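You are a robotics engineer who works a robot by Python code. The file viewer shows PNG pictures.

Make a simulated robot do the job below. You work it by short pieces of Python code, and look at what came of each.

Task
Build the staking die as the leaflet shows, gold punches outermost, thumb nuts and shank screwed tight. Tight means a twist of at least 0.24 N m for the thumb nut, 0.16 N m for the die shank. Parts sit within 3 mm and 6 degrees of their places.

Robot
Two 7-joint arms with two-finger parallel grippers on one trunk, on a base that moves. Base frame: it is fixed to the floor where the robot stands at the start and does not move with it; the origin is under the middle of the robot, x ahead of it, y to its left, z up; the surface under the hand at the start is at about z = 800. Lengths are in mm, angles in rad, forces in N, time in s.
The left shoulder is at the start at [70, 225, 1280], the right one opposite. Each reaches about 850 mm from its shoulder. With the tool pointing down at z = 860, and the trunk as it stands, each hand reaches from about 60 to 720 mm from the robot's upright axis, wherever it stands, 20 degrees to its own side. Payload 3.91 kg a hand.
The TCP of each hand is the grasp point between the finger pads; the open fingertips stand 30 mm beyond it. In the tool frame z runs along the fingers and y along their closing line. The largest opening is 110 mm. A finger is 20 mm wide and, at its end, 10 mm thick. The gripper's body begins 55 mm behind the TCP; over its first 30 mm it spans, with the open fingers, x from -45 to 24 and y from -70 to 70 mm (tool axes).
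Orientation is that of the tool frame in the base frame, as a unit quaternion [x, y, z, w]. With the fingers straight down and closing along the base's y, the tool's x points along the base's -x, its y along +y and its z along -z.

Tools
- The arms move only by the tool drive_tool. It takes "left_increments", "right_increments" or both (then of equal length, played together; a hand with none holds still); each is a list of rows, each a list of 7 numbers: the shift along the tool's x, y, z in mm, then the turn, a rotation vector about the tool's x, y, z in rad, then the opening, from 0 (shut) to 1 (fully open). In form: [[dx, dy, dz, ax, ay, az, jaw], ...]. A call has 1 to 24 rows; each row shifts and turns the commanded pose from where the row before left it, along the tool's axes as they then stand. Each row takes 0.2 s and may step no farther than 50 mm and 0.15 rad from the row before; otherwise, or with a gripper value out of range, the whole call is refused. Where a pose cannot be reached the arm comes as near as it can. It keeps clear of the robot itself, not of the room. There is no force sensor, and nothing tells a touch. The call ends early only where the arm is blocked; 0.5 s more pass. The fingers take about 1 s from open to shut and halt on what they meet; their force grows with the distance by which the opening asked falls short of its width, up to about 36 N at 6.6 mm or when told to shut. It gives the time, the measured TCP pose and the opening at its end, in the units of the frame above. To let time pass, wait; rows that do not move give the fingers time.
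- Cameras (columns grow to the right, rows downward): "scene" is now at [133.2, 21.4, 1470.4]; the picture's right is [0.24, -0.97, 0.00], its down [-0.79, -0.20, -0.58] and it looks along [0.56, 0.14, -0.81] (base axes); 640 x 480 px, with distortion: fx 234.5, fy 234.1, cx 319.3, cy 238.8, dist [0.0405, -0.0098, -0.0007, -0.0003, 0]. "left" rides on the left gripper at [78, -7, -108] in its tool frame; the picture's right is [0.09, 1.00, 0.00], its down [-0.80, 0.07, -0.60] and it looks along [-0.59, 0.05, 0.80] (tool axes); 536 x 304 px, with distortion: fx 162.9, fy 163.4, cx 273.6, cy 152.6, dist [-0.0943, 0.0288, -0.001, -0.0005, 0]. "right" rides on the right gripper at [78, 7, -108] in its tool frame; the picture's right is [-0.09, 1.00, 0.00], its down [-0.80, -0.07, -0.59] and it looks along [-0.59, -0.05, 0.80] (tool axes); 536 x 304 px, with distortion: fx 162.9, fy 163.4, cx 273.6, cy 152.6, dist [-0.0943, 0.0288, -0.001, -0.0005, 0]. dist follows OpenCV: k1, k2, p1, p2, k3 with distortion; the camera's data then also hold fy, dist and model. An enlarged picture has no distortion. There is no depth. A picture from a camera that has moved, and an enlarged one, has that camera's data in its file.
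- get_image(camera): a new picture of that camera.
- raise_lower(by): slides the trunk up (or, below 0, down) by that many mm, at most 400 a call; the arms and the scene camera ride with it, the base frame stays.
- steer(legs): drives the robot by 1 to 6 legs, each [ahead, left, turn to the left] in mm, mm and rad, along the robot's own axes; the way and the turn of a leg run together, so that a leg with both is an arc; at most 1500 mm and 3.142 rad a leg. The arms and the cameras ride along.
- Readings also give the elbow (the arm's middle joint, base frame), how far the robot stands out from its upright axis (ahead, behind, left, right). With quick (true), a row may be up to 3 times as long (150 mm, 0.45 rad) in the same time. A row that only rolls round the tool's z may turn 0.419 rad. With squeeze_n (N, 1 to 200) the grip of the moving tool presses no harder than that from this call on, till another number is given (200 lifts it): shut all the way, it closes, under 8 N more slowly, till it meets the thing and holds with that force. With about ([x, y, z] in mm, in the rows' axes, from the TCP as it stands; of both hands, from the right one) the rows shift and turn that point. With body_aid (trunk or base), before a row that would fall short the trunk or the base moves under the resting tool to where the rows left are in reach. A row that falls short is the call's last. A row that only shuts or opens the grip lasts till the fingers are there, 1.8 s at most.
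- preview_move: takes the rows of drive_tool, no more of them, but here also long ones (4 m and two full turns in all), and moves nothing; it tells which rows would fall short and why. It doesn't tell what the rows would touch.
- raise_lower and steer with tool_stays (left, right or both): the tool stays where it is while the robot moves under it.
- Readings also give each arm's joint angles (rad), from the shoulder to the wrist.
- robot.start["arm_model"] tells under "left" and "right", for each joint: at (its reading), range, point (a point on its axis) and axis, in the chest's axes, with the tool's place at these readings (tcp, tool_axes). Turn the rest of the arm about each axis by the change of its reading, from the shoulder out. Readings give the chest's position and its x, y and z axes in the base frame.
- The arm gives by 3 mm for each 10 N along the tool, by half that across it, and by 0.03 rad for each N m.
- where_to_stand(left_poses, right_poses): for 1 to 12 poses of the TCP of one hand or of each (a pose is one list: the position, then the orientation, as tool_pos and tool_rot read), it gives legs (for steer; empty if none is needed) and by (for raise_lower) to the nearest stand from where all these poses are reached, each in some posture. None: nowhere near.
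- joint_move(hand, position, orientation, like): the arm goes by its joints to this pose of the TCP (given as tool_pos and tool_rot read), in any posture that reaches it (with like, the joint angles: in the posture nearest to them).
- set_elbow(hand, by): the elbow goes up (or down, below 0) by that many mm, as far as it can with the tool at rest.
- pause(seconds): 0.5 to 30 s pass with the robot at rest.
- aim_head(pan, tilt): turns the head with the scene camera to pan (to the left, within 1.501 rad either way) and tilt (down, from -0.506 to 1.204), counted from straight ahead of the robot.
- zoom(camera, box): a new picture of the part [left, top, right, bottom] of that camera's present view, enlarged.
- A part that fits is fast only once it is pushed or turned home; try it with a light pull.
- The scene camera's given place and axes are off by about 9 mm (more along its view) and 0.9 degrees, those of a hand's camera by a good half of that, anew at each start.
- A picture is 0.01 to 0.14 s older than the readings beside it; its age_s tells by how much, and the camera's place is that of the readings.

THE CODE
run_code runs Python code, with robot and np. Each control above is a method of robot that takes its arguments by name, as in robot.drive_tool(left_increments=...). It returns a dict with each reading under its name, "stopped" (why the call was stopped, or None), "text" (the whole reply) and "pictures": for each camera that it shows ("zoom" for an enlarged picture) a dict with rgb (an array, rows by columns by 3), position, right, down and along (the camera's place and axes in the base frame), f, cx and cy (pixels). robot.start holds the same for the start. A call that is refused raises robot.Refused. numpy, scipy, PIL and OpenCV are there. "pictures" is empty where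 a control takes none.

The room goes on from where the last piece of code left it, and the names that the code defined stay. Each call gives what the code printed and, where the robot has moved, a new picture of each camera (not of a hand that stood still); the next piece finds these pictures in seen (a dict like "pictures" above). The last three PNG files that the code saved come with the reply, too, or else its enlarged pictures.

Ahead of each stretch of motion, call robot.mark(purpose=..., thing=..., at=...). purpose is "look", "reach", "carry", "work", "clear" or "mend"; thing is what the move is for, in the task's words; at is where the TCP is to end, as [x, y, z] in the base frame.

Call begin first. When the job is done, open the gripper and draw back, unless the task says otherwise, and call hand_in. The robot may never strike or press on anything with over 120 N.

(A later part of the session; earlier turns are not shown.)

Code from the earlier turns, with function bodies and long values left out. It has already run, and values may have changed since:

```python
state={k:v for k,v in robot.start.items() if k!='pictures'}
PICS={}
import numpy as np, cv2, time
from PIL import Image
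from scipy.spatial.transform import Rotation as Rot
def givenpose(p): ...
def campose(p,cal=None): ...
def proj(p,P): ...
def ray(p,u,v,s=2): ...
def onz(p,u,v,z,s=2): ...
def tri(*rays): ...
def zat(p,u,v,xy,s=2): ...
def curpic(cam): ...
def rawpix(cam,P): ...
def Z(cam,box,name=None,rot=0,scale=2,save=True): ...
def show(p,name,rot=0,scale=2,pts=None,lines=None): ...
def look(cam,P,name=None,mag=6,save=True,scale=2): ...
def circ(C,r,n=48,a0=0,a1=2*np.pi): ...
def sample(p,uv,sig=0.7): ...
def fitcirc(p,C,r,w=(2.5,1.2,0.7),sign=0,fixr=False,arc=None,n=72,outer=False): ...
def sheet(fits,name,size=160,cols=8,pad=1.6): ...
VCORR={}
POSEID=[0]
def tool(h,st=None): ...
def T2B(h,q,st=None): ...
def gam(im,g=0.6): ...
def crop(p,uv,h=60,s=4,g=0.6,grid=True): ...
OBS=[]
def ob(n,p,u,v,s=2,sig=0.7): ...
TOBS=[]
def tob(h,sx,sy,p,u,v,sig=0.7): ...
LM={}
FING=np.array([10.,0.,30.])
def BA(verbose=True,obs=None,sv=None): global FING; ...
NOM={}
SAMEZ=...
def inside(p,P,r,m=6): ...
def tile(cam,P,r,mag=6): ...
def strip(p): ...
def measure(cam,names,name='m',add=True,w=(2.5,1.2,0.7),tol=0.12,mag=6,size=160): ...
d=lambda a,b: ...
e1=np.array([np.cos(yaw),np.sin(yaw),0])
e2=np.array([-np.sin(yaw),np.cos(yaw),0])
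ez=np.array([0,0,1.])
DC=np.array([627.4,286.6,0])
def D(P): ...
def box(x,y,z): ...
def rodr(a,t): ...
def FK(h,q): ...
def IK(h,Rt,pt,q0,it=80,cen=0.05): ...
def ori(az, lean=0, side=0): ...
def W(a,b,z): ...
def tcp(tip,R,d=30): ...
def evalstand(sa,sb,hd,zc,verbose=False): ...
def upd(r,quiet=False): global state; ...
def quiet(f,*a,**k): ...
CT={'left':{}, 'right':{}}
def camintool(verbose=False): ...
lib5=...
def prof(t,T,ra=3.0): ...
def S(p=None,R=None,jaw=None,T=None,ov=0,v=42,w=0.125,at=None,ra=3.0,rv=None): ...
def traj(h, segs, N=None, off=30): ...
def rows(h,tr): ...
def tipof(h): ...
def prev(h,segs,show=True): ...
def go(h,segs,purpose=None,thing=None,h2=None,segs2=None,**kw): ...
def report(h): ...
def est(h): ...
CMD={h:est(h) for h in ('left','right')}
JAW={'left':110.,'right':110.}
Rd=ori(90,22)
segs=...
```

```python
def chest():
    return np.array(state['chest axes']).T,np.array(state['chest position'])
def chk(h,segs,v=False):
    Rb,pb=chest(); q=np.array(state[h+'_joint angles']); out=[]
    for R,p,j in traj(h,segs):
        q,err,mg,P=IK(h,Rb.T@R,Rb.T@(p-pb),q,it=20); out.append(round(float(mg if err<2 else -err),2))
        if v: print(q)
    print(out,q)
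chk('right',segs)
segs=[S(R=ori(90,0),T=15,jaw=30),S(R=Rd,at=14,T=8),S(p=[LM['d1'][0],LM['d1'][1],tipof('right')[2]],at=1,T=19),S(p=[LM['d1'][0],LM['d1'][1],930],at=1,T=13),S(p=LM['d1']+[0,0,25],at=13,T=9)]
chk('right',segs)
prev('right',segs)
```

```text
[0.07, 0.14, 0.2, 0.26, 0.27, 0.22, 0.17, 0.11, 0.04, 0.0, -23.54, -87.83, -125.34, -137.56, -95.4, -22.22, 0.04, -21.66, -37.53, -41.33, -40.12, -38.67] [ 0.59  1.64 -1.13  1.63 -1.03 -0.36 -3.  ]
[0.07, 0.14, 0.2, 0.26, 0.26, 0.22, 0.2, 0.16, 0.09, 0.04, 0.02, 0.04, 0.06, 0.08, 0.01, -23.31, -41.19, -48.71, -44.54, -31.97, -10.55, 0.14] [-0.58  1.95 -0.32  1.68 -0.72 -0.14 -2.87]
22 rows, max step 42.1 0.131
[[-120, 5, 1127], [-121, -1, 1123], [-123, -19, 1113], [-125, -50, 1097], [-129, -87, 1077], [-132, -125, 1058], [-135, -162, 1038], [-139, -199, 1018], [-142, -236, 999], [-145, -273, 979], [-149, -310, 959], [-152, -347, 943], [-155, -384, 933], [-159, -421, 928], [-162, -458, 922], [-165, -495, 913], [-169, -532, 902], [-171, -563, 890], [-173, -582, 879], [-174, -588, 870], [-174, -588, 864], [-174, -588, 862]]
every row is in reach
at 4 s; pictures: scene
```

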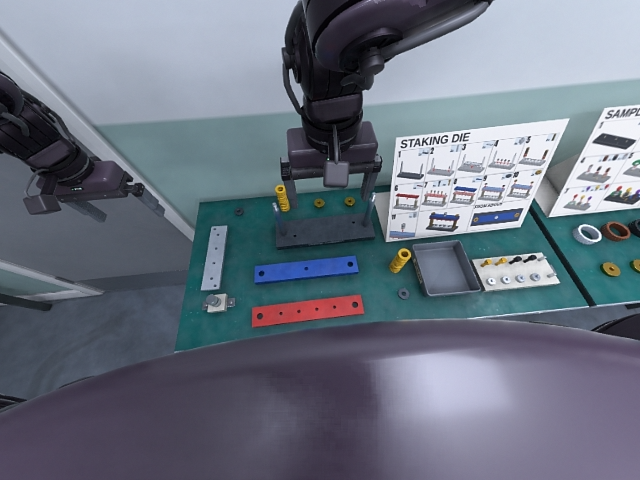

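```python
Rb,pb=chest()
for az in (90,70,55,-90):
  for ln in (22,):
    R=ori(az,ln); p=tcp(LM['d1']+[0,0,-12],R)
    for q0 in ([1.6,0.9,-2.1,1.5,-1.0,0.2,-2 if az>0 else 0],):
        q,err,mg,P=IK('right',Rb.T@R,Rb.T@(p-pb),q0,it=150); print(az,ln,q,round(err,1),round(mg,2),D(Rb@P[3]+pb))
def mk(az):
    Rd=ori(az,22)
    return [S(R=ori(az,0),T=18,jaw=26,ra=2),S(R=Rd,at=15,T=8),S(p=[LM['d1'][0],LM['d1'][1],tipof('right')[2]],at=1,T=19),S(p=[LM['d1'][0],LM['d1'][1],925],at=0,T=12),S(p=LM['d1']+[0,0,25],at=13,T=10)]
chk('right',mk(65),True)
```

```text
90 22 [ 1.01  1.56 -1.62  1.55 -0.95 -0.38 -3.  ] 45.1 0.0 [-406.47 -481.45 1268.58]
70 22 [ 1.27  1.45 -1.86  1.42 -1.12 -0.31 -2.79] 0.0 0.22 [-373.19 -477.09 1259.38]
55 22 [ 1.33  1.36 -1.92  1.3  -1.21 -0.22 -2.55] 0.0 0.26 [-347.96 -471.26 1255.1 ]
-90 22 [ 1.26  1.23 -2.14  0.66 -1.07  0.92 -0.46] 0.0 0.4 [-316.42 -458.55 1235.49]
[ 2.55  0.28 -2.12  2.07 -0.92  0.72 -2.92]
[ 2.53  0.3  -2.13  2.09 -0.91  0.68 -2.83]
[ 2.47  0.36 -2.14  2.13 -0.96  0.61 -2.74]
[ 2.41  0.46 -2.16  2.2  -1.01  0.51 -2.68]
[ 2.35  0.6  -2.19  2.25 -1.08  0.41 -2.65]
[ 2.28  0.74 -2.22  2.29 -1.15  0.3  -2.64]
[ 2.21  0.89 -2.24  2.3  -1.21  0.2  -2.65]
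[ 2.14  1.04 -2.24  2.29 -1.27  0.1  -2.67]
[ 2.05  1.2  -2.22  2.25 -1.31  0.01 -2.71]
[ 1.95  1.33 -2.17  2.2  -1.34 -0.06 -2.75]
[ 1.86  1.45 -2.09  2.14 -1.35 -0.1  -2.79]
[ 1.76  1.54 -1.99  2.08 -1.37 -0.1  -2.81]
[ 1.65  1.61 -1.87  2.01 -1.38 -0.09 -2.82]
[ 1.53  1.66 -1.74  1.92 -1.37 -0.07 -2.82]
[ 1.39  1.68 -1.63  1.83 -1.33 -0.04 -2.82]
[ 1.27  1.68 -1.55  1.72 -1.3  -0.02 -2.8 ]
[ 1.16  1.66 -1.48  1.6  -1.27 -0.02 -2.79]
[ 1.09  1.63 -1.44  1.51 -1.26 -0.06 -2.82]
[ 1.04  1.59 -1.42  1.46 -1.26 -0.13 -2.83]
[ 1.03  1.55 -1.43  1.44 -1.27 -0.21 -2.8 ]
[ 1.04  1.52 -1.45  1.44 -1.28 -0.29 -2.76]
[ 1.06  1.5  -1.49  1.44 -1.28 -0.33 -2.73]
[ 1.09  1.49 -1.53  1.44 -1.28 -0.34 -2.73]
[0.08, 0.17, 0.26, 0.32, 0.26, 0.23, 0.22, 0.2, 0.16, 0.13, 0.11, 0.09, 0.09, 0.1, 0.13, 0.17, 0.2, 0.18, 0.17, 0.2, 0.19, 0.18, 0.18] [ 1.09  1.49 -1.53  1.44 -1.28 -0.34 -2.73]
at 4 s; pictures: none, as the robot has not moved
```

```python
def mk(az):
    Rd=ori(az,20)
    return [S(R=ori(az,0),T=18,jaw=26,ra=2),S(R=Rd,at=15,T=8),S(p=[LM['d1'][0],LM['d1'][1],tipof('right')[2]],at=1,T=19),S(p=[LM['d1'][0],LM['d1'][1],925],at=0,T=12),S(p=LM['d1']+[0,0,22],at=13,T=10)]
segs=mk(68)
t=robot.preview_move(right_increments=rows('right',traj('right',segs)))['text']; print(t)
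if 'every row' in t:
    r=go('right',segs,'reach','dowel pin'); print(r['text'],r['pictures'].keys())
```

```text
every row is in reach
#3 t=9.6 right tip [-175.  -588.9  858.8] err [-1.3 -1.1 -0.3] rot [ 3. -1.  0.] w 25.8 q [ 1.79  1.51 -2.28  1.48 -1.2  -0.27 -2.77]
clock: 9.6
left_tool_pos: [524.6, 697.3, 1058.9]
left_tool_rot: [-0.076, 0.997, 0.001, -0.002]
left_gripper_width: 110.2
left_joint angles: [-0.59, 2.224, 0.368, 1.836, -1.11, 0.426, 2.25]
left_elbow: [248.1, 734.9, 1429.7]
right_tool_pos: [546.9, -312.2, 887.0]
right_tool_rot: [0.772, 0.612, -0.135, 0.107]
right_gripper_width: 25.8
right_joint angles: [1.789, 1.513, -2.283, 1.477, -1.199, -0.269, -2.773]
right_elbow: [311.6, -245.6, 1274.1]
right joints allow a turn about the tool's z of: [5.76, -0.175]
trunk travel left (down, up): [-775.0, 165.0]
robot x, y, heading: [133.0, 254.6, 0.147]
stands out: [509.0, 265.0, 537.0, 650.0]
chest position: [135.3, 255.0, 1281.1]
chest axes: [[0.9884, 0.1518, -0.0031], [-0.1518, 0.9884, 0.0008], [0.0032, -0.0003, 1.0]]
head pan, tilt: [-0.12, 1.098] dict_keys([])
at 10 s; pictures: scene, right
```

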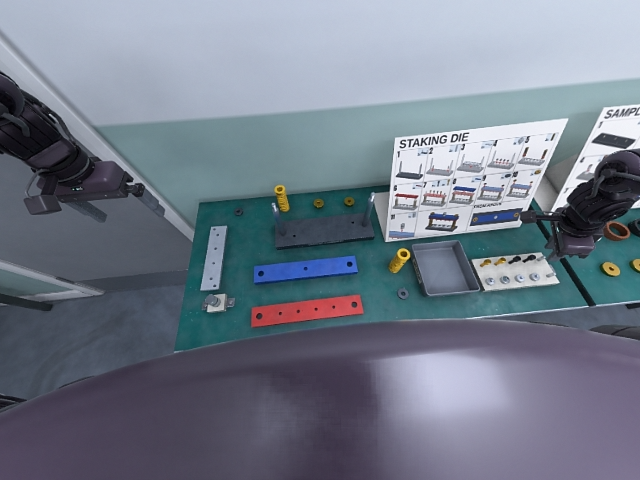

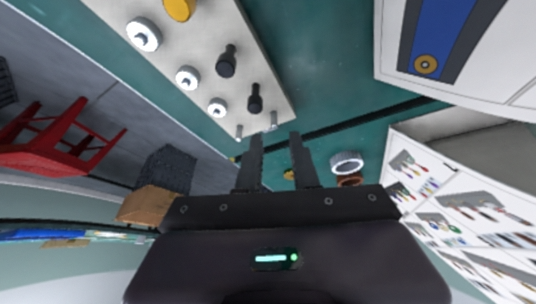

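```python
def fingers(h,R=None,p=None,w=None):
    if R is None: R,p=est(h)
    w=state[h+'_gripper_width'] if w is None else w
    return [np.array([[FING[0],s*(w/2+FING[1]),10],[FING[0],s*(w/2+FING[1]),30],[-FING[0],s*(w/2+FING[1]),30],[-FING[0],s*(w/2+FING[1]),10]])@R.T+p for s in (1,-1)]
R,p=est('right')
a=look('right',(p+R[:,2]*30+LM['d1'])/2,'r3_d',save=False)
show(a,'r3_d',lines=fingers('right')+[circ(LM['d1'],2.8),circ(LM['d1']-[0,0,22],4.2)])
b=look('scene',LM['d1']+[0,20,10],'s3_d',save=False)
show(b,'s3_d',lines=fingers('right')+[circ(LM['d1'],2.8)])
c=look('right',LM['a4']*0.5+LM['p4']*0.5,'r3_r',mag=3)
```

```text
at 10 s; pictures: r3_d.png, s3_d.png, r3_r.png
```

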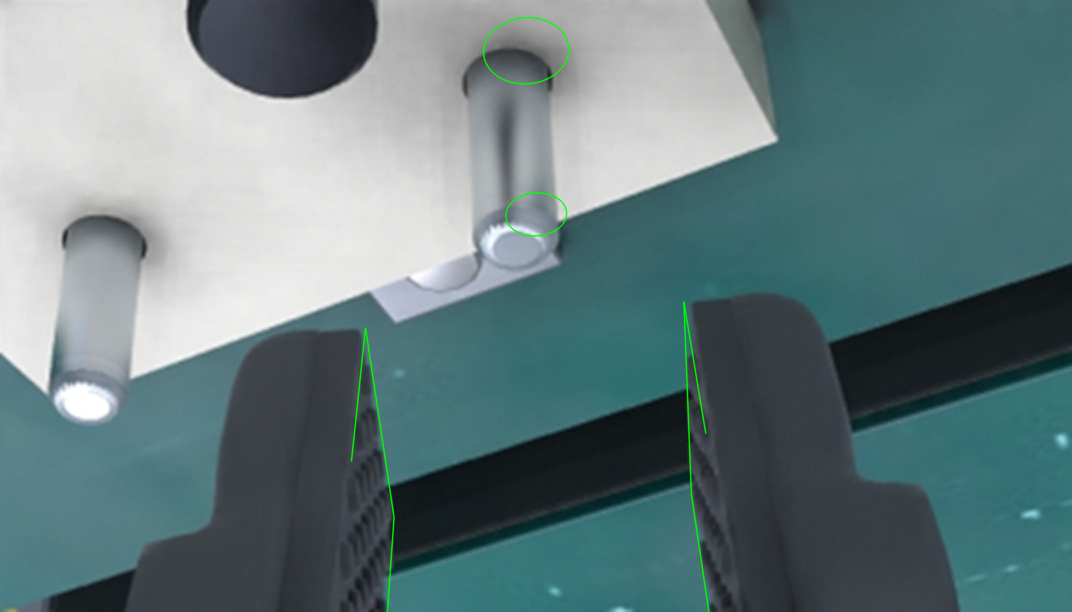

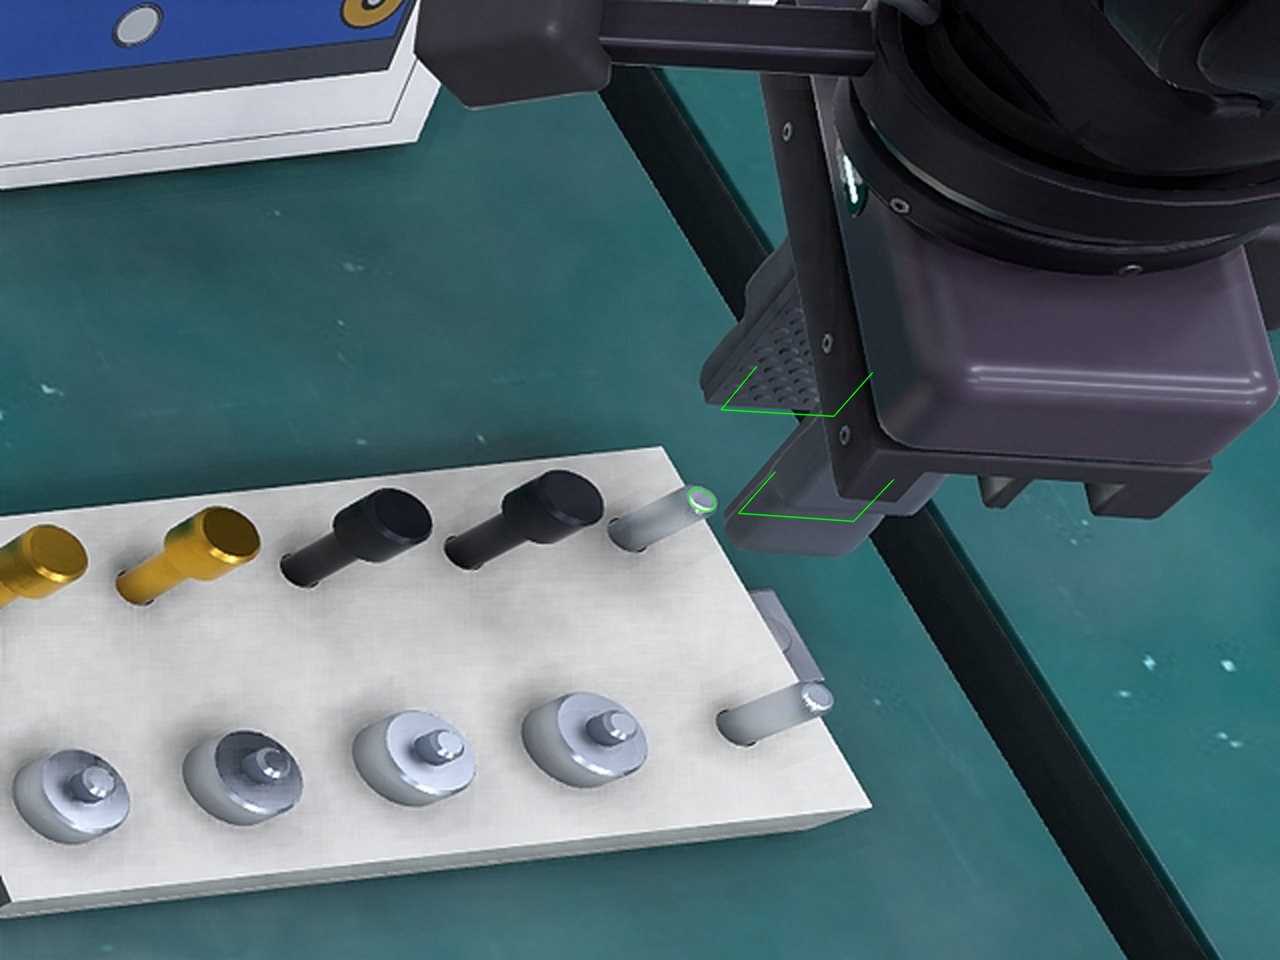

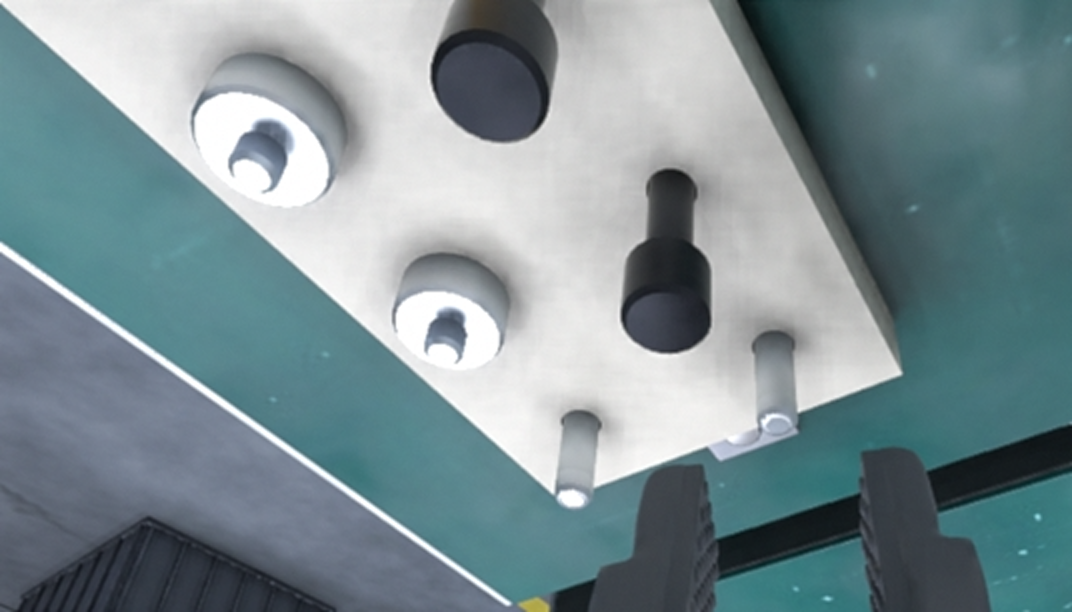

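```python
for n,(u,v) in dict(d1=(517,245),d2=(85,401),c2=(777,140)).items(): ob(n,'r3_d',u,v,sig=0.7)
for n,(u,v) in dict(p4=(666,321),p3=(489,91),a4=(444,353),a3=(251,176)).items(): ob(n,'r3_r',u,v,sig=0.6)
def tob2(h,sx,sy,p,u,v,sig=0.7,s=2):
    tob(h,sx,sy,p,(u+.5)/s-.5,(v+.5)/s-.5,sig); TOBS[-1]['w']=TOBS[-1]['p']['state'][h+'_gripper_width']
tob2('right',1,-1,'r3_d',361,329); tob2('right',1,1,'r3_d',692,301)
for n,(u,v) in dict(c2=(662,447),c3=(872,806),p3=(404,516),p4=(574,497),d1=(702,499),d2=(817,696),a2=(272,762),a3=(446,744),a4=(618,724)).items(): ob(n,'s3_d',u,v)
camintool(True)
BA(2,sv=dict(t=0.3,r=0.0015))
BA(2,sv=dict(t=1.5,r=0.004))
R,p=est('right'); print(D(p+R[:,2]*30))
for n in ['d1','d2','c2','p4','a4','holeL','holeR']: print(n,D(LM[n]),BA.sd[n])
p_=PICS['s3_d']; im,o=crop(p_,[370,220],h=60,s=6); Image.fromarray(im).save('f.png')
```

```text
('left', 0) [  77.73   -5.26 -107.93] [-0.67 -0.18  0.53]
('left', 2) [  77.09   -5.92 -109.32] [ 0.67  0.18 -0.53]
('right', 0) [  78.3    8.3 -107.9] [ 3.24 -0.04  1.1 ]
('right', 2) [  78.78    6.49 -108.35] [-3.1  -0.25 -0.42]
('right', 3) [  79.18    6.79 -109.68] [-0.14  0.29 -0.68]
cost 68.2 n 177 FING [ 9.7   0.76 29.91]
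scene [-6.55 -2.83  2.97] [ 0.72 -1.31  0.07] sd [0.4  0.53 0.42] [0.07 0.06 0.06]
left [-1.76 -0.31 -7.45] [-0.24  0.03 -0.53] sd [0.21 0.32 0.38] [0.09 0.06 0.05]
right [-3.45 -5.73 -7.79] [0.48 0.15 0.3 ] sd [0.19 0.28 0.35] [0.07 0.06 0.05]
('left', 0) [ 0.19 -0.    0.34] [ 0.11 -1.31 -1.06] rms 0.25 20
('left', 2) [ 0.04  0.01 -0.19] [0.24 0.11 0.42] rms 0.07 10
('right', 0) [-0.24 -0.13  0.6 ] [-0.09  0.22  0.18] rms 0.5 32
('right', 2) [-0.36  0.07 -0.31] [-1.35  0.63  0.67] rms 0.31 31
('right', 3) [ 0.15  0.23 -0.32] [ 1.95 -1.51  0.2 ] rms 1.02 9
('scene', 0) [-0.04  0.09 -0.03] [ 0.24 -0.19 -0.08] rms 0.28 35
('scene', 2) [ 0.06 -0.11  0.02] [ 0.08 -0.16 -0.03] rms 0.22 31
('scene', 3) [-0.03  0.02  0.  ] [-0.13  0.33  0.19] rms 0.37 9
outl [('a3', ('right', 3), [0.8, -3.3])]
cost 53.1 n 177 FING [ 9.66  0.53 30.01]
scene [-6.73 -2.89  3.02] [ 0.69 -1.3   0.04] sd [1.12 1.17 1.15] [0.15 0.14 0.14]
left [-1.66 -0.34 -6.68] [-0.2   0.   -0.55] sd [0.48 0.52 0.46] [0.17 0.15 0.06]
right [-3.43 -5.85 -6.79] [0.48 0.16 0.33] sd [0.42 0.44 0.47] [0.14 0.13 0.06]
('left', 0) [0.34 0.18 0.63] [ 0.76 -0.8  -0.98] rms 0.24 20
('left', 2) [-0.09  0.5  -0.24] [ 0.62 -0.22  0.52] rms 0.06 10
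('right', 0) [-0.62 -0.16  1.3 ] [-0.77  0.51  0.67] rms 0.45 32
('right', 2) [-1.31  0.25 -0.05] [-1.81 -0.74  1.32] rms 0.26 31
('right', 3) [ 0.45  0.62 -0.44] [ 2.42 -4.17  1.24] rms 1.11 9
('scene', 0) [ 0.01 -0.03 -0.02] [ 0.57 -0.37 -0.28] rms 0.23 35
('scene', 2) [ 0.47 -0.16 -0.  ] [ 0.49 -0.04 -0.12] rms 0.22 31
('scene', 3) [-0.41  0.29  0.01] [-0.09  0.08  0.84] rms 0.36 9
outl [('a3', ('right', 3), [0.7, -2.9]), ('tip', ('right', 3), [-3.1, 0.1])]
[-173.84 -587.37  858.71]
d1 [-174.75 -588.04  838.04] [0.83 0.76 0.98]
d2 [-222.84 -587.38  838.05] [0.79 0.75 0.98]
c2 [-153.8  -608.36  816.14] [0.88 0.83 1.03]
p4 [-174.63 -547.65  850.27] [0.79 0.69 0.95]
a4 [-222.47 -547.34  831.58] [0.77 0.68 0.97]
holeL [-14.2   93.58 820.17] [0.72 0.52 0.96]
holeR [ 11.64 -94.33 820.17] [0.8  0.38 0.97]
at 10 s; pictures: f.png
```

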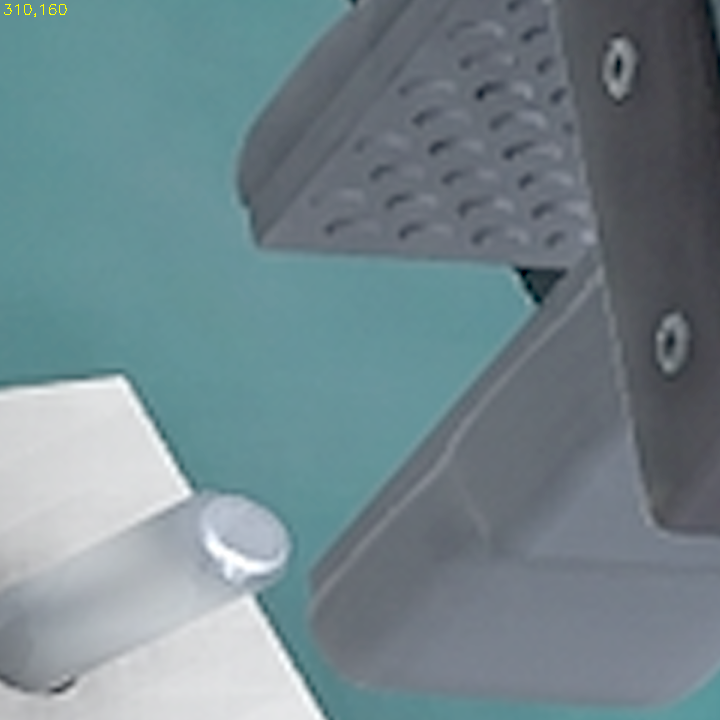

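```python
s=open('lib2.py').read()
s=s.replace("        P=np.vstack([L[li],np.einsum('nij,nj->ni',TR,q)+Tt])",
"""        ee=v[hv]*hm[:,None]
        P=np.vstack([L[li],np.einsum('nij,nj->ni',Rot.from_rotvec(ee[:,3:]).as_matrix(),np.einsum('nij,nj->ni',TR,q)+Tt-Tc)+Tc+ee[:,:3]])""")
s=s.replace("    sx=np.array([o['sx']","""    hv=np.zeros(len(TOBS),int); hm=np.zeros(len(TOBS)); Tc=Tt.copy(); VP={o['p']['view']:o['p'] for o in al}
    for k,o in enumerate(TOBS):
        vv=(o['h'],o['p']['view'][1])
        if o['p']['cam']!=o['h'] and vv in VP:
            R_,t_=givenpose(VP[vv]); TR[k]=R_@NOM[o['h']][0].T; Tt[k]=t_-TR[k]@NOM[o['h']][1]; Tc[k]=t_; hv[k]=views.index(vv); hm[k]=1
    sx=np.array([o['sx']""")
s=s.replace("(x[18:21]-[10,0,30])/[0.5,0.2,0.3]","(x[18:21]-[10,0.4,30])/[0.5,0.4,0.3]")
s=s.replace("LM={}; FING=np.array([10.,0.,30.])\nVS=dict(t=0.4,r=0.001)\n","")
open('lib2.py','w').write(s); exec(s); BA.init=True
tob('right',1,1,'s3_d',310+257/6,160+249/6,0.7); TOBS[-1]['w']=25.8
for o in OBS:
    if o['p']['view']==('right',3) and o['n'] in('a3','a4','p3','p4'): o['sig']=1.2
VS=dict(t=0.8,r=0.003)
BA(2)
R,p=est('right'); print(D(p+R[:,2]*30),D(tipof('right')))
for n in ['d1','d2','c2','p4','a4','holeL','holeR']: print(n,D(LM[n]),BA.sd[n])
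print('dowel in tool',R.T@(LM['d1']-p), 'rot err',(Rot.from_matrix(R@CMD['right'][0].T).as_rotvec()*1000))
show('r3_d','r3_d',lines=fingers('right')+[circ(LM['d1'],2.6),circ(LM['d1']-[0,0,22],4.2),circ(LM['d2'],2.6),circ(LM['d2']-[0,0,22],4.2)])
```

```text
cost 47.6 n 178 FING [ 9.72  0.85 30.01]
scene [-6.72 -2.94  2.81] [ 0.72 -1.28  0.06] sd [0.86 0.93 0.88] [0.12 0.11 0.11]
left [-1.79 -0.29 -7.65] [-0.22  0.04 -0.54] sd [0.38 0.44 0.43] [0.14 0.12 0.06]
right [-3.54 -5.9  -7.79] [0.43 0.18 0.31] sd [0.34 0.39 0.45] [0.12 0.11 0.06]
('left', 0) [ 0.6  -0.07  0.27] [ 0.09 -1.11 -1.44] rms 0.24 20
('left', 2) [ 0.15 -0.08 -0.46] [ 0.06 -0.51  0.17] rms 0.07 10
('right', 0) [-0.19 -0.18  0.94] [-0.72  0.91 -0.03] rms 0.46 32
('right', 2) [-0.82  0.13 -0.34] [-2.02 -0.04  0.62] rms 0.26 31
('right', 3) [ 0.3   0.18 -0.41] [ 1.1  -2.19  1.25] rms 0.97 9
('scene', 0) [-0.05  0.2   0.03] [ 0.2  -0.24 -0.19] rms 0.33 35
('scene', 2) [ 0.22 -0.29 -0.06] [ 0.36 -0.11  0.04] rms 0.21 31
('scene', 3) [-0.2   0.11  0.02] [-0.01  0.12  0.37] rms 0.33 10
outl []
[-174.29 -587.89  858.97] [-173.7  -587.83  859.1 ]
d1 [-175.01 -587.91  838.91] [0.7  0.77 0.75]
d2 [-223.1  -587.25  838.94] [0.7  0.77 0.75]
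c2 [-154.09 -608.23  817.02] [0.74 0.83 0.78]
p4 [-174.98 -547.45  851.25] [0.68 0.73 0.72]
a4 [-222.73 -547.11  832.48] [0.68 0.74 0.74]
holeL [-14.5   93.15 821.11] [0.59 0.5  0.73]
holeR [ 11.3  -94.59 821.11] [0.6  0.49 0.74]
dowel in tool [ 6.5  -0.69 48.97] rot err [ 4.19 -2.78  2.13]
at 10 s; pictures: r3_d.png
```

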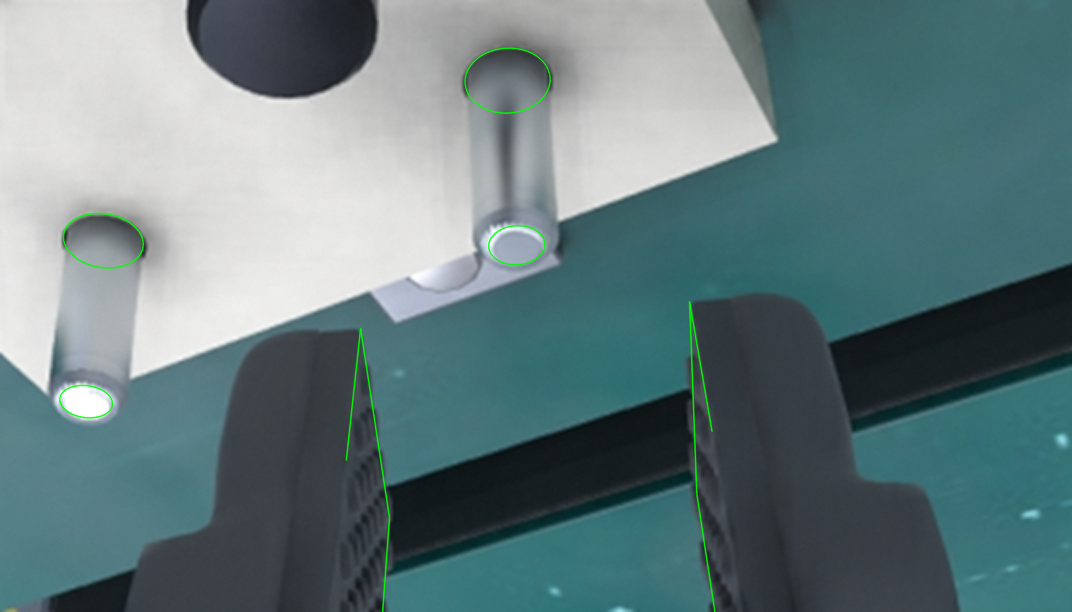

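```python
def sync(h,rw=0.6):
    R,p=est(h); Rc,pc=CMD[h]; tip=p+R[:,2]*30
    Rn=Rot.from_rotvec(rw*Rot.from_matrix(R@Rc.T).as_rotvec()).as_matrix()@Rc
    CMD[h]=(Rn,tip-Rn[:,2]*30)
sync('right')
r=go('right',[S(p=LM['d1']-[0,0,12.5],R=ori(68,20),T=5,jaw=20),S(jaw=0,T=1)],'reach','dowel pin')
R,p=est('right')
a=look('right',p+R[:,2]*30,'r4_d',save=False)
show(a,'r4_d',lines=fingers('right')+[circ(LM['d1'],2.6),circ(LM['d1']-[0,0,22],4.2),circ(LM['d2'],2.6),circ(LM['d2']-[0,0,22],4.2)])
c=look('right',LM['a4']*0.5+LM['p4']*0.5,'r4_r',mag=3)
```

```text
#4 t=11.6 right tip [-174.  -588.7  825.7] err [ 0.9 -0.9 -0.7] rot [ 2. -3.  1.] w 6.5 q [ 1.69  1.45 -2.31  1.44 -1.09 -0.23 -2.75]
at 12 s; pictures: scene, right, r4_d.png, r4_r.png
```

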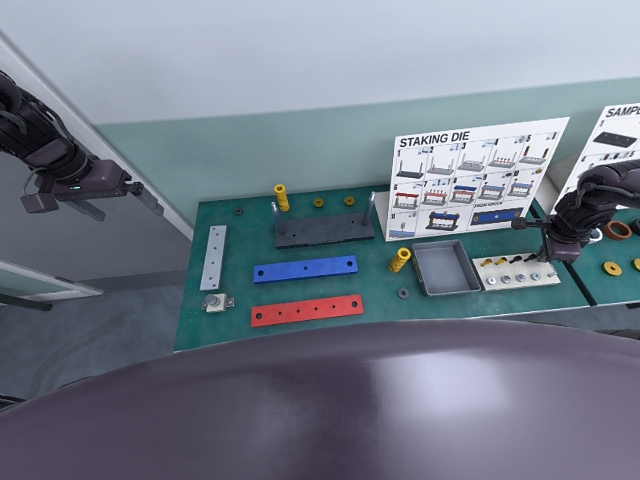

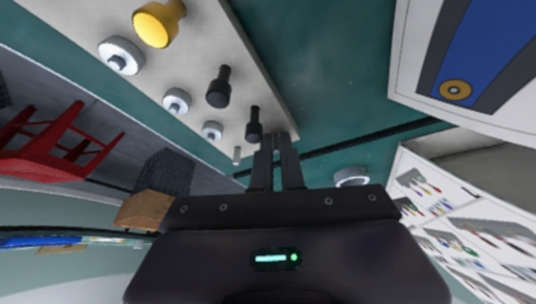

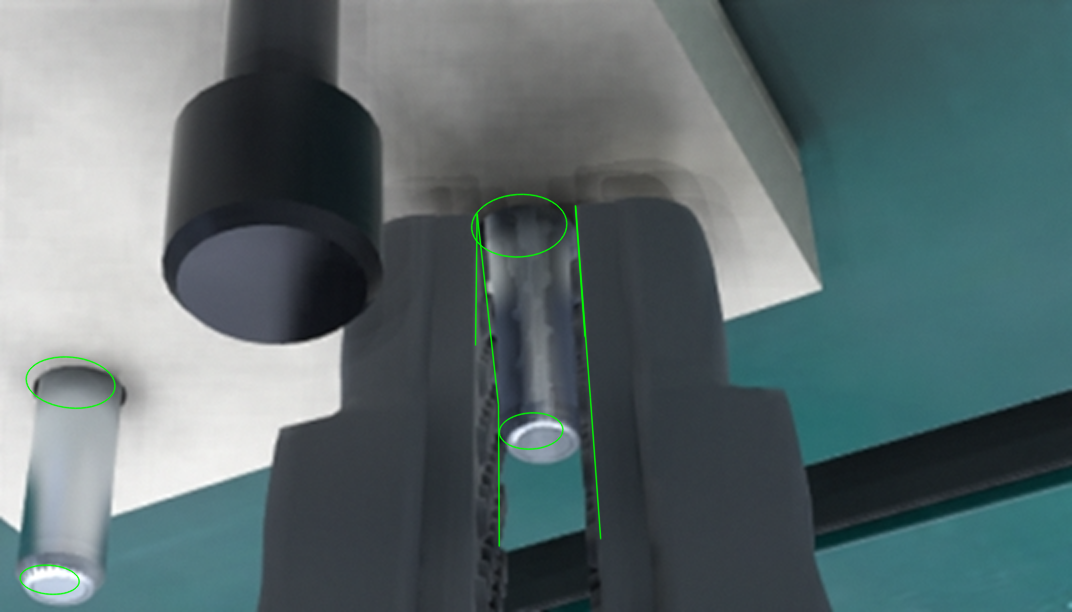

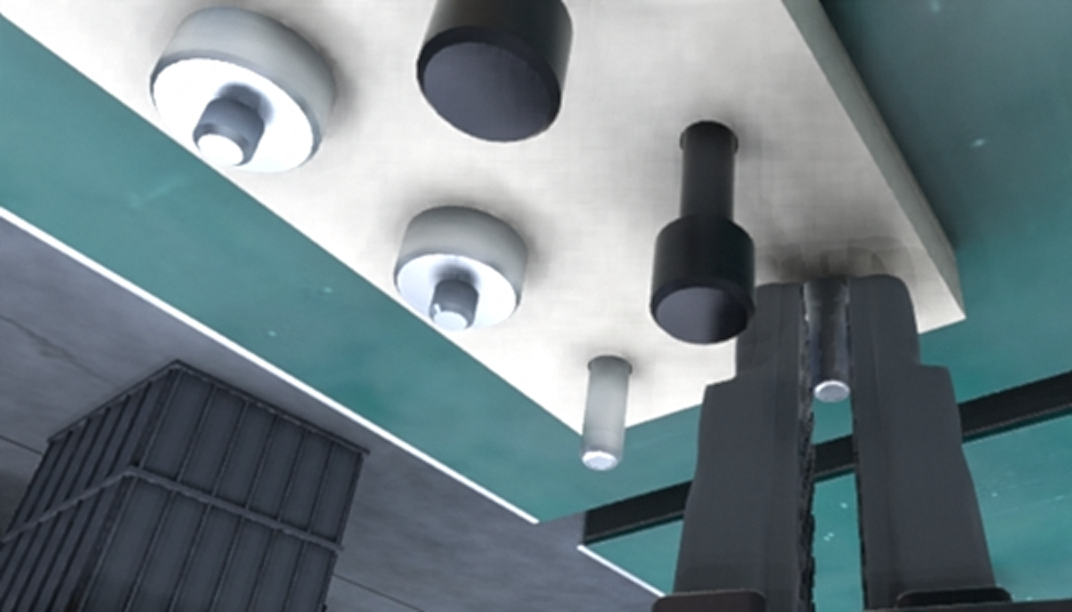

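```python
for n,(u,v) in dict(d1=(542,436),d2=(60,585),c2=(822,289),p4=(272,283)).items(): ob(n,'r4_d',u,v,sig=0.8)
for n,(u,v) in dict(p3=(489,93),a3=(219,149),a4=(451,320)).items(): ob(n,'r4_r',u,v,sig=1.2)
tob2('right',1,-1,'r4_d',476,213); tob2('right',1,1,'r4_d',577,205)
camintool(); BA(1)
R,p=est('right'); print(D(p+R[:,2]*30),D(tipof('right')),'rot err',(Rot.from_matrix(R@CMD['right'][0].T).as_rotvec()*1000))
HELD=dict(top=R.T@(LM['d1']-p),ax=R.T@ez); print(HELD,D(LM['d1']))
t0=tipof('right'); Rp=ori(90,20)
hR=LM['holeR']
segs=[S(p=t0+[0,0,40],T=4,ra=2),S(p=t0+[0,0,170],at=3,T=9),S(p=W(-110,-60,t0[2]+170),at=3,T=16,ra=2.5),S(R=ori(68,5),at=3,T=6),S(R=Rp,at=12,T=10),S(p=np.r_[hR[:2],t0[2]+170],at=15,T=7),S(p=hR+[0,0,60],at=17,T=7)]
chk('right',segs); prev('right',segs)
```

```text
cost 53.1 n 187 FING [ 9.73  0.94 30.  ]
scene [-6.48 -3.03  2.32] [ 0.7  -1.29  0.04] sd [0.85 0.92 0.82] [0.12 0.11 0.11]
left [-1.79 -0.25 -7.92] [-0.22  0.04 -0.55] sd [0.38 0.43 0.35] [0.13 0.11 0.06]
right [-3.68 -5.84 -8.19] [0.46 0.23 0.31] sd [0.3  0.37 0.36] [0.11 0.1  0.05]
('right', 3) [ 0.49 -0.45 -0.63] [ 0.42 -1.82  0.59] rms 0.85 9
('right', 4) [-0.33  0.78  0.2 ] [ 0.6  -1.86 -0.28] rms 0.67 9
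('scene', 3) [-0.2   0.12  0.03] [-0.02  0.21  0.47] rms 0.36 10
outl []
[-174.35 -588.12  825.68] [-175.01 -587.91  826.41] rot err [ 3.76 -6.56  0.11]
{'top': array([-4.92, -0.25, 17.82]), 'ax': array([-0.34,  0.01, -0.94])} [-174.85 -588.49  838.8 ]
[0.24, 0.23, 0.22, 0.19, 0.14, 0.09, 0.03, -17.0, -65.99, -110.82, -90.88, -11.25, 0.07, 0.15, 0.21, 0.26, 0.29, 0.29, 0.27, 0.25, 0.23, 0.22, 0.21, 0.21] [ 1.75  0.08 -2.28  1.36 -1.26  0.2  -1.9 ]
24 rows, max step 44.6 0.073
[[-175, -588, 831], [-175, -588, 846], [-175, -588, 861], [-174, -580, 870], [-171, -557, 881], [-167, -519, 899], [-162, -480, 921], [-157, -441, 942], [-152, -402, 964], [-147, -363, 982], [-143, -324, 993], [-138, -285, 996], [-133, -246, 996], [-128, -207, 996], [-123, -168, 996], [-113, -130, 996], [-94, -97, 996], [-65, -81, 992], [-34, -82, 977], [-9, -89, 953], [6, -93, 924], [11, -95, 900], [11, -95, 886], [11, -95, 881]]
right hand would fall short: row 17, 18, 19, 20, 21, 22, 23 (row 17: joint 1, 2, 5 at its end (1 is at the shoulder); short by 32.0 mm and 0.052 rad; another posture of the arm reaches the last pose; with body_aid the robot looks for a place from which the rows are in reach)
at 12 s; pictures: scene
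```

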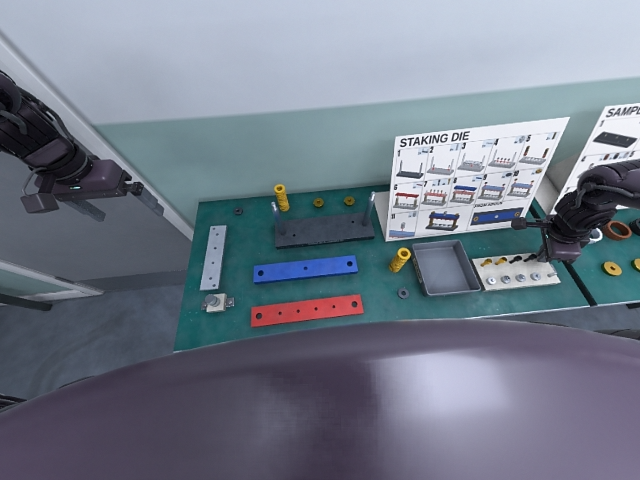

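```python
Ptl,e_=tri(ray('s2_leaf1',136,92),ray('s0_paint',0,0,1)) if False else (None,None)
p0=robot.start['pictures']['scene']; 
Pl=tri(ray('s2_leaf1',136,92),ray('s0_rg',0,0))[0] if False else None
# top-left corner: lies above the left foot edge (same e2)
foot=D(onz('s2_leaf3',9,717,800.5)); footR=D(onz('s2_leaf3',1157,587,800.5)); print(foot,footR)
o,d=ray('s2_leaf1',136,92); k=(foot[1]-D(o)[1])/(d@e2); print('top left',D(o+k*d))
o,d=ray('s2_leaf2',1257,27); k=(footR[1]-D(o)[1])/(d@e2); print('top right',D(o+k*d))
def dd(P): return np.array(P,float)
def mk(a1,zc,ln,az):
    return [S(p=t0+[0,0,40],T=4,ra=2),S(p=t0+[0,0,zc-t0[2]],at=3,T=8),S(p=W(a1,D(t0)[1],zc),at=3,T=6),S(p=W(a1,-75,zc),at=4,T=15,ra=2.5),S(R=ori(az,ln),at=3,T=6),S(R=Rp,at=12,T=8),S(p=np.r_[hR[:2],zc],at=17,T=7),S(p=hR+[0,0,42],at=17,T=7)]
for a in [(-90,945,5,68),(-90,945,0,60),(-70,945,-5,68),(-70,940,10,68)]:
    print(a); chk('right',mk(*a)); prev('right',mk(*a),False)
```

```text
[ -59.87 -186.47  800.5 ] [ -58.21 -608.8   800.5 ]
top left [  94.6  -186.47 1058.91]
top right [  93.37 -608.8  1061.18]
(-90, 945, 5, 68)
[0.24, 0.23, 0.22, 0.2, 0.17, 0.13, 0.09, 0.05, 0.03, 0.02, 0.05, 0.09, 0.13, 0.17, 0.21, 0.24, 0.26, 0.27, 0.27, 0.26, 0.24, 0.23, 0.21, 0.21] [ 1.69  0.07 -2.27  1.32 -1.26  0.17 -1.92]
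24 rows, max step 46.3 0.093
every row is in reach
(-90, 945, 0, 60)
[0.24, 0.23, 0.22, 0.2, 0.18, 0.14, 0.11, 0.08, 0.06, 0.04, 0.06, 0.1, 0.14, 0.18, 0.21, 0.24, 0.26, 0.27, 0.27, 0.26, 0.24, 0.23, 0.21, 0.21] [ 1.69  0.07 -2.27  1.32 -1.26  0.17 -1.92]
24 rows, max step 45.6 0.125
every row is in reach
(-70, 945, -5, 68)
[0.24, 0.23, 0.22, 0.2, 0.17, 0.16, 0.14, 0.13, 0.12, 0.11, 0.12, 0.15, 0.18, 0.2, 0.22, 0.25, 0.26, 0.26, 0.26, 0.25, 0.24, 0.22, 0.21, 0.21] [ 1.69  0.07 -2.27  1.32 -1.26  0.17 -1.92]
24 rows, max step 47.9 0.121
every row is in reach
(-70, 940, 10, 68)
[0.24, 0.23, 0.22, 0.2, 0.17, 0.12, 0.09, 0.06, 0.05, 0.06, 0.08, 0.11, 0.15, 0.18, 0.21, 0.23, 0.25, 0.26, 0.26, 0.25, 0.23, 0.22, 0.21, 0.21] [ 1.69  0.07 -2.27  1.32 -1.26  0.17 -1.92]
24 rows, max step 49.7 0.084
every row is in reach
at 12 s; pictures: scene
```

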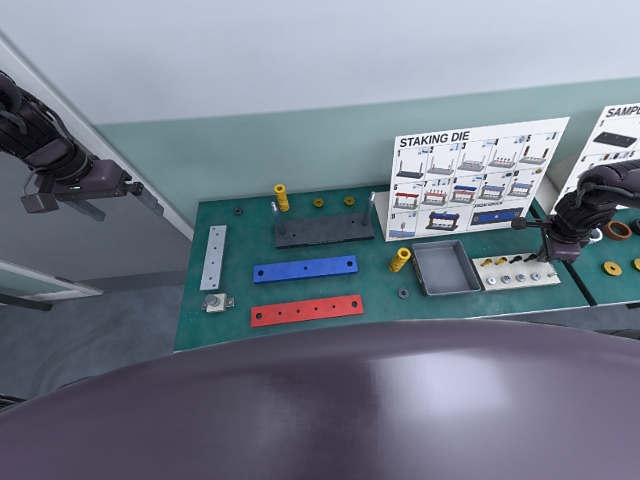

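```python
lib6=r'''
def boxpts(x,y,z,st=6):
    g=[np.linspace(a,b,max(2,int(np.ceil(abs(b-a)/st))+1)) for a,b in (x,y,z)]
    P=np.stack(np.meshgrid(*g,indexing='ij'),-1)
    m=np.zeros(P.shape[:3],bool); m[[0,-1]]=1; m[:,[0,-1]]=1; m[:,:,[0,-1]]=1
    return P[m]
def cylpts(r,z0,z1,c=(0,0),st=8):
    a=np.linspace(0,2*np.pi,max(12,int(2*np.pi*r/st)),endpoint=False)
    return np.vstack([np.stack([c[0]+r*np.cos(a),c[1]+r*np.sin(a),0*a+z],1) for z in np.linspace(z0,z1,max(2,int(abs(z1-z0)/st)+1))])
def handpts(h,w):
    cy=7 if h=='right' else -7; w=w/2; out={}
    out['finger']=np.vstack([boxpts((-10,10),(s*w,s*(w+10.5)),(12,30),4) for s in(1,-1)]+[boxpts((-10,10),(s*w,s*(w+16)),(-45,12)) for s in (1,-1)]+[boxpts((-14,14),(s*w,s*(w+16)),(-60,-45)) for s in (1,-1)])
    out['body']=np.vstack([boxpts((-45,24),(-60,60),(-95,-55)),cylpts(46,-95,-140),cylpts(56,-140,-240)])
    out['cam']=np.vstack([boxpts((62,104),(cy-22,cy+22),(-135,-95)),boxpts((35,70),(cy-9,cy+9),(-128,-104))])
    return out
def sdbox(P,c,hs,a=0):
    q=P-np.array(c); ca,sa=np.cos(a),np.sin(a); q=np.stack([ca*q[:,0]+sa*q[:,1],-sa*q[:,0]+ca*q[:,1],q[:,2]],1)
    q=np.abs(q)-np.array(hs); return np.linalg.norm(np.maximum(q,0),axis=1)+np.minimum(q.max(1),0)
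def sdcyl(P,c,r,z0,z1):
    q=np.stack([np.hypot(P[:,0]-c[0],P[:,1]-c[1])-r,np.abs(P[:,2]-(z0+z1)/2)-(z1-z0)/2],1)
    return np.linalg.norm(np.maximum(q,0),axis=1)+np.minimum(q.max(1),0)
def sdleaf(P):
    n=np.array([-260,0,153.])/np.hypot(260,153); d=(P-[-59,0,800])@n
    return np.maximum.reduce([d,P[:,1]+186,-609-P[:,1],P[:,2]-1061])
def sdist(P,o):
    if o[0]=='b': return sdbox(P,*o[1:])
    if o[0]=='c': return sdcyl(P,*o[1:])
    return o[1](P)
def clear(h,segs,held=None,skip=(),lim=25,tr=None):
    tr=tr or traj(h,segs); best={}
    prevp=(CMD[h][0],CMD[h][1],JAW[h]); Rd_=np.stack([e1,e2,ez],1)
    for k,(R,p,j) in enumerate(tr):
        for a in (0.25,0.5,0.75,1):
            Ri=Rot.from_rotvec(a*Rot.from_matrix(R@prevp[0].T).as_rotvec()).as_matrix()@prevp[0]; pi=prevp[1]+a*(p-prevp[1]); ji=prevp[2]+a*(j-prevp[2])
            if ji<1: ji=state[h+'_gripper_width']
            hp=handpts(h,ji)
            if held is not None: hp['held']=held
            for pn,Q in hp.items():
                P=(Q@Ri.T+pi-DC)@Rd_
                for on,o in OBST.items():
                    if on in skip: continue
                    d=float(sdist(P,o).min())
                    if d<lim and d<best.get((pn,on),(1e9,))[0]: best[(pn,on)]=(round(d,1),k+1)
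        prevp=(R,p,j)
    print('clearance',sorted([(v[0],k[0],k[1],v[1]) for k,v in best.items()]))
def heldcyl(top,ax,r,L):
    ax=np.array(ax)/np.linalg.norm(ax); u=np.cross(ax,[0,1,0]); u/=np.linalg.norm(u); v=np.cross(ax,u)
    Q=cylpts(r,0,-L,st=4); return top+Q@np.stack([u,v,ax])
'''
open('lib6.py','w').write(lib6); exec(lib6)
OBST={'table':('f',lambda P:np.maximum.reduce([P[:,2]-801,-302-P[:,0],P[:,1]-410])),'wall':('f',lambda P:168-P[:,0]),'leaf':('f',sdleaf),
'postL':('c',(-1,127.5),8,820,975),'postR':('c',(-1,-128.5),8,820,975),'base':('b',(-1,0,811),(45,152,10)),
'blue':('b',(-125,67,811),(25,151,10)),'red':('b',(-240,73,805),(25,151,5)),'grey':('b',(-46,337,804),(105,24,5),np.radians(-2)),
'spr1':('c',(-144,-191),16,800,898),'spr2':('c',(110,121),16,800,898),'tray':('b',(-160,-315,822),(78,80,22)),'rack':('b',(-198,-507,808),(45,101,9)),
'shank':('c',(-205,290),13,800,868)}
for n in ['p1','p2','p3','p4']: OBST[n]=('c',D(LM[n])[:2],8,817,851.5)
for n in ['a1','a2','a3','a4']: OBST[n]=('c',D(LM[n])[:2],11,817,830)
OBST['d2']=('c',D(LM['d2'])[:2],4,817,839)
sync('right'); t0=tipof('right')
def mk(a1,zc,ln,az):
    return [S(p=t0+[0,0,40],T=4,ra=2),S(p=t0+[0,0,zc-t0[2]],at=3,T=7),S(p=W(a1,D(t0)[1],zc),at=3,T=7),S(p=W(a1,-80,zc),at=4,T=15,ra=2.5),S(R=ori(az,ln),at=3,T=6),S(R=Rp,at=12,T=8),S(p=np.r_[hR[:2],zc],at=17,T=6),S(p=hR+[0,0,40],at=17,T=7)]
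segs=mk(-70,945,-3,68)
hp=heldcyl(HELD['top'],HELD['ax'],4,34)
clear('right',segs,hp); prev('right',segs)
```

```text
clearance [(-8.5, 'held', 'rack', 1), (5.0, 'held', 'table', 1), (6.5, 'finger', 'rack', 1), (9.3, 'finger', 'p4', 1), (12.6, 'body', 'postR', 23), (16.5, 'finger', 'postR', 24), (19.3, 'held', 'base', 24), (22.5, 'finger', 'table', 1), (22.9, 'held', 'postR', 22), (24.4, 'held', 'p4', 6)]
24 rows, max step 47.8 0.111
[[-174, -588, 831], [-174, -588, 846], [-174, -588, 861], [-170, -588, 869], [-157, -580, 879], [-135, -556, 895], [-109, -517, 915], [-87, -476, 932], [-74, -436, 942], [-70, -395, 945], [-70, -354, 945], [-70, -314, 945], [-70, -273, 945], [-70, -232, 945], [-70, -192, 945], [-70, -151, 945], [-70, -113, 945], [-65, -89, 942], [-52, -83, 931], [-29, -87, 914], [-7, -91, 893], [7, -94, 875], [11, -95, 865], [11, -95, 861]]
every row is in reach
at 12 s; pictures: scene
```

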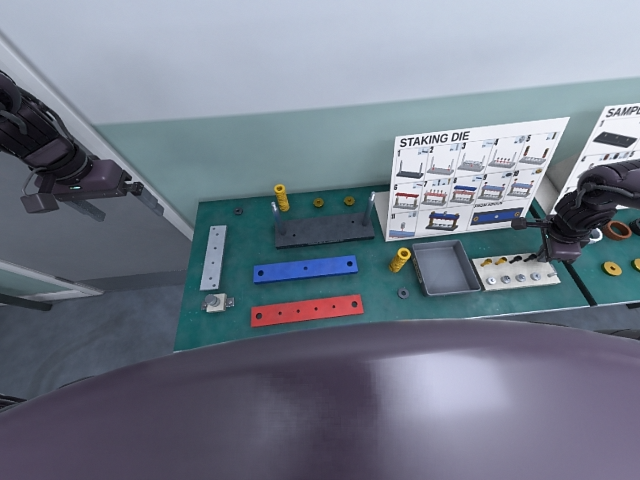

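```python
segs[-1]['p']=hR+[0,0,35]
r=go('right',segs,'carry','dowel pin'); OBST.pop('d1',None)
R,p=est('right')
top=R@HELD['top']+p; ax=R@HELD['ax']
a=look('right',(p+R[:,2]*30+hR)/2,'r5_d',save=False)
L=[circ(top,2.6),circ(top-ax*32.5,4),circ(hR,4.2)]
show(a,'r5_d',lines=fingers('right')+L)
b=look('scene',hR+[0,0,15],'s5_d',save=False); show(b,'s5_d',lines=fingers('right')+L)
```

```text
#5 t=17.5 right tip [  9.  -94.9 853.9] err [-2.1 -0.2 -2.3] rot [-1.  5. -1.] w 6.5 q [ 1.68  0.08 -2.29  1.34 -1.23  0.15 -1.91]
at 18 s; pictures: scene, right, r5_d.png, s5_d.png
```

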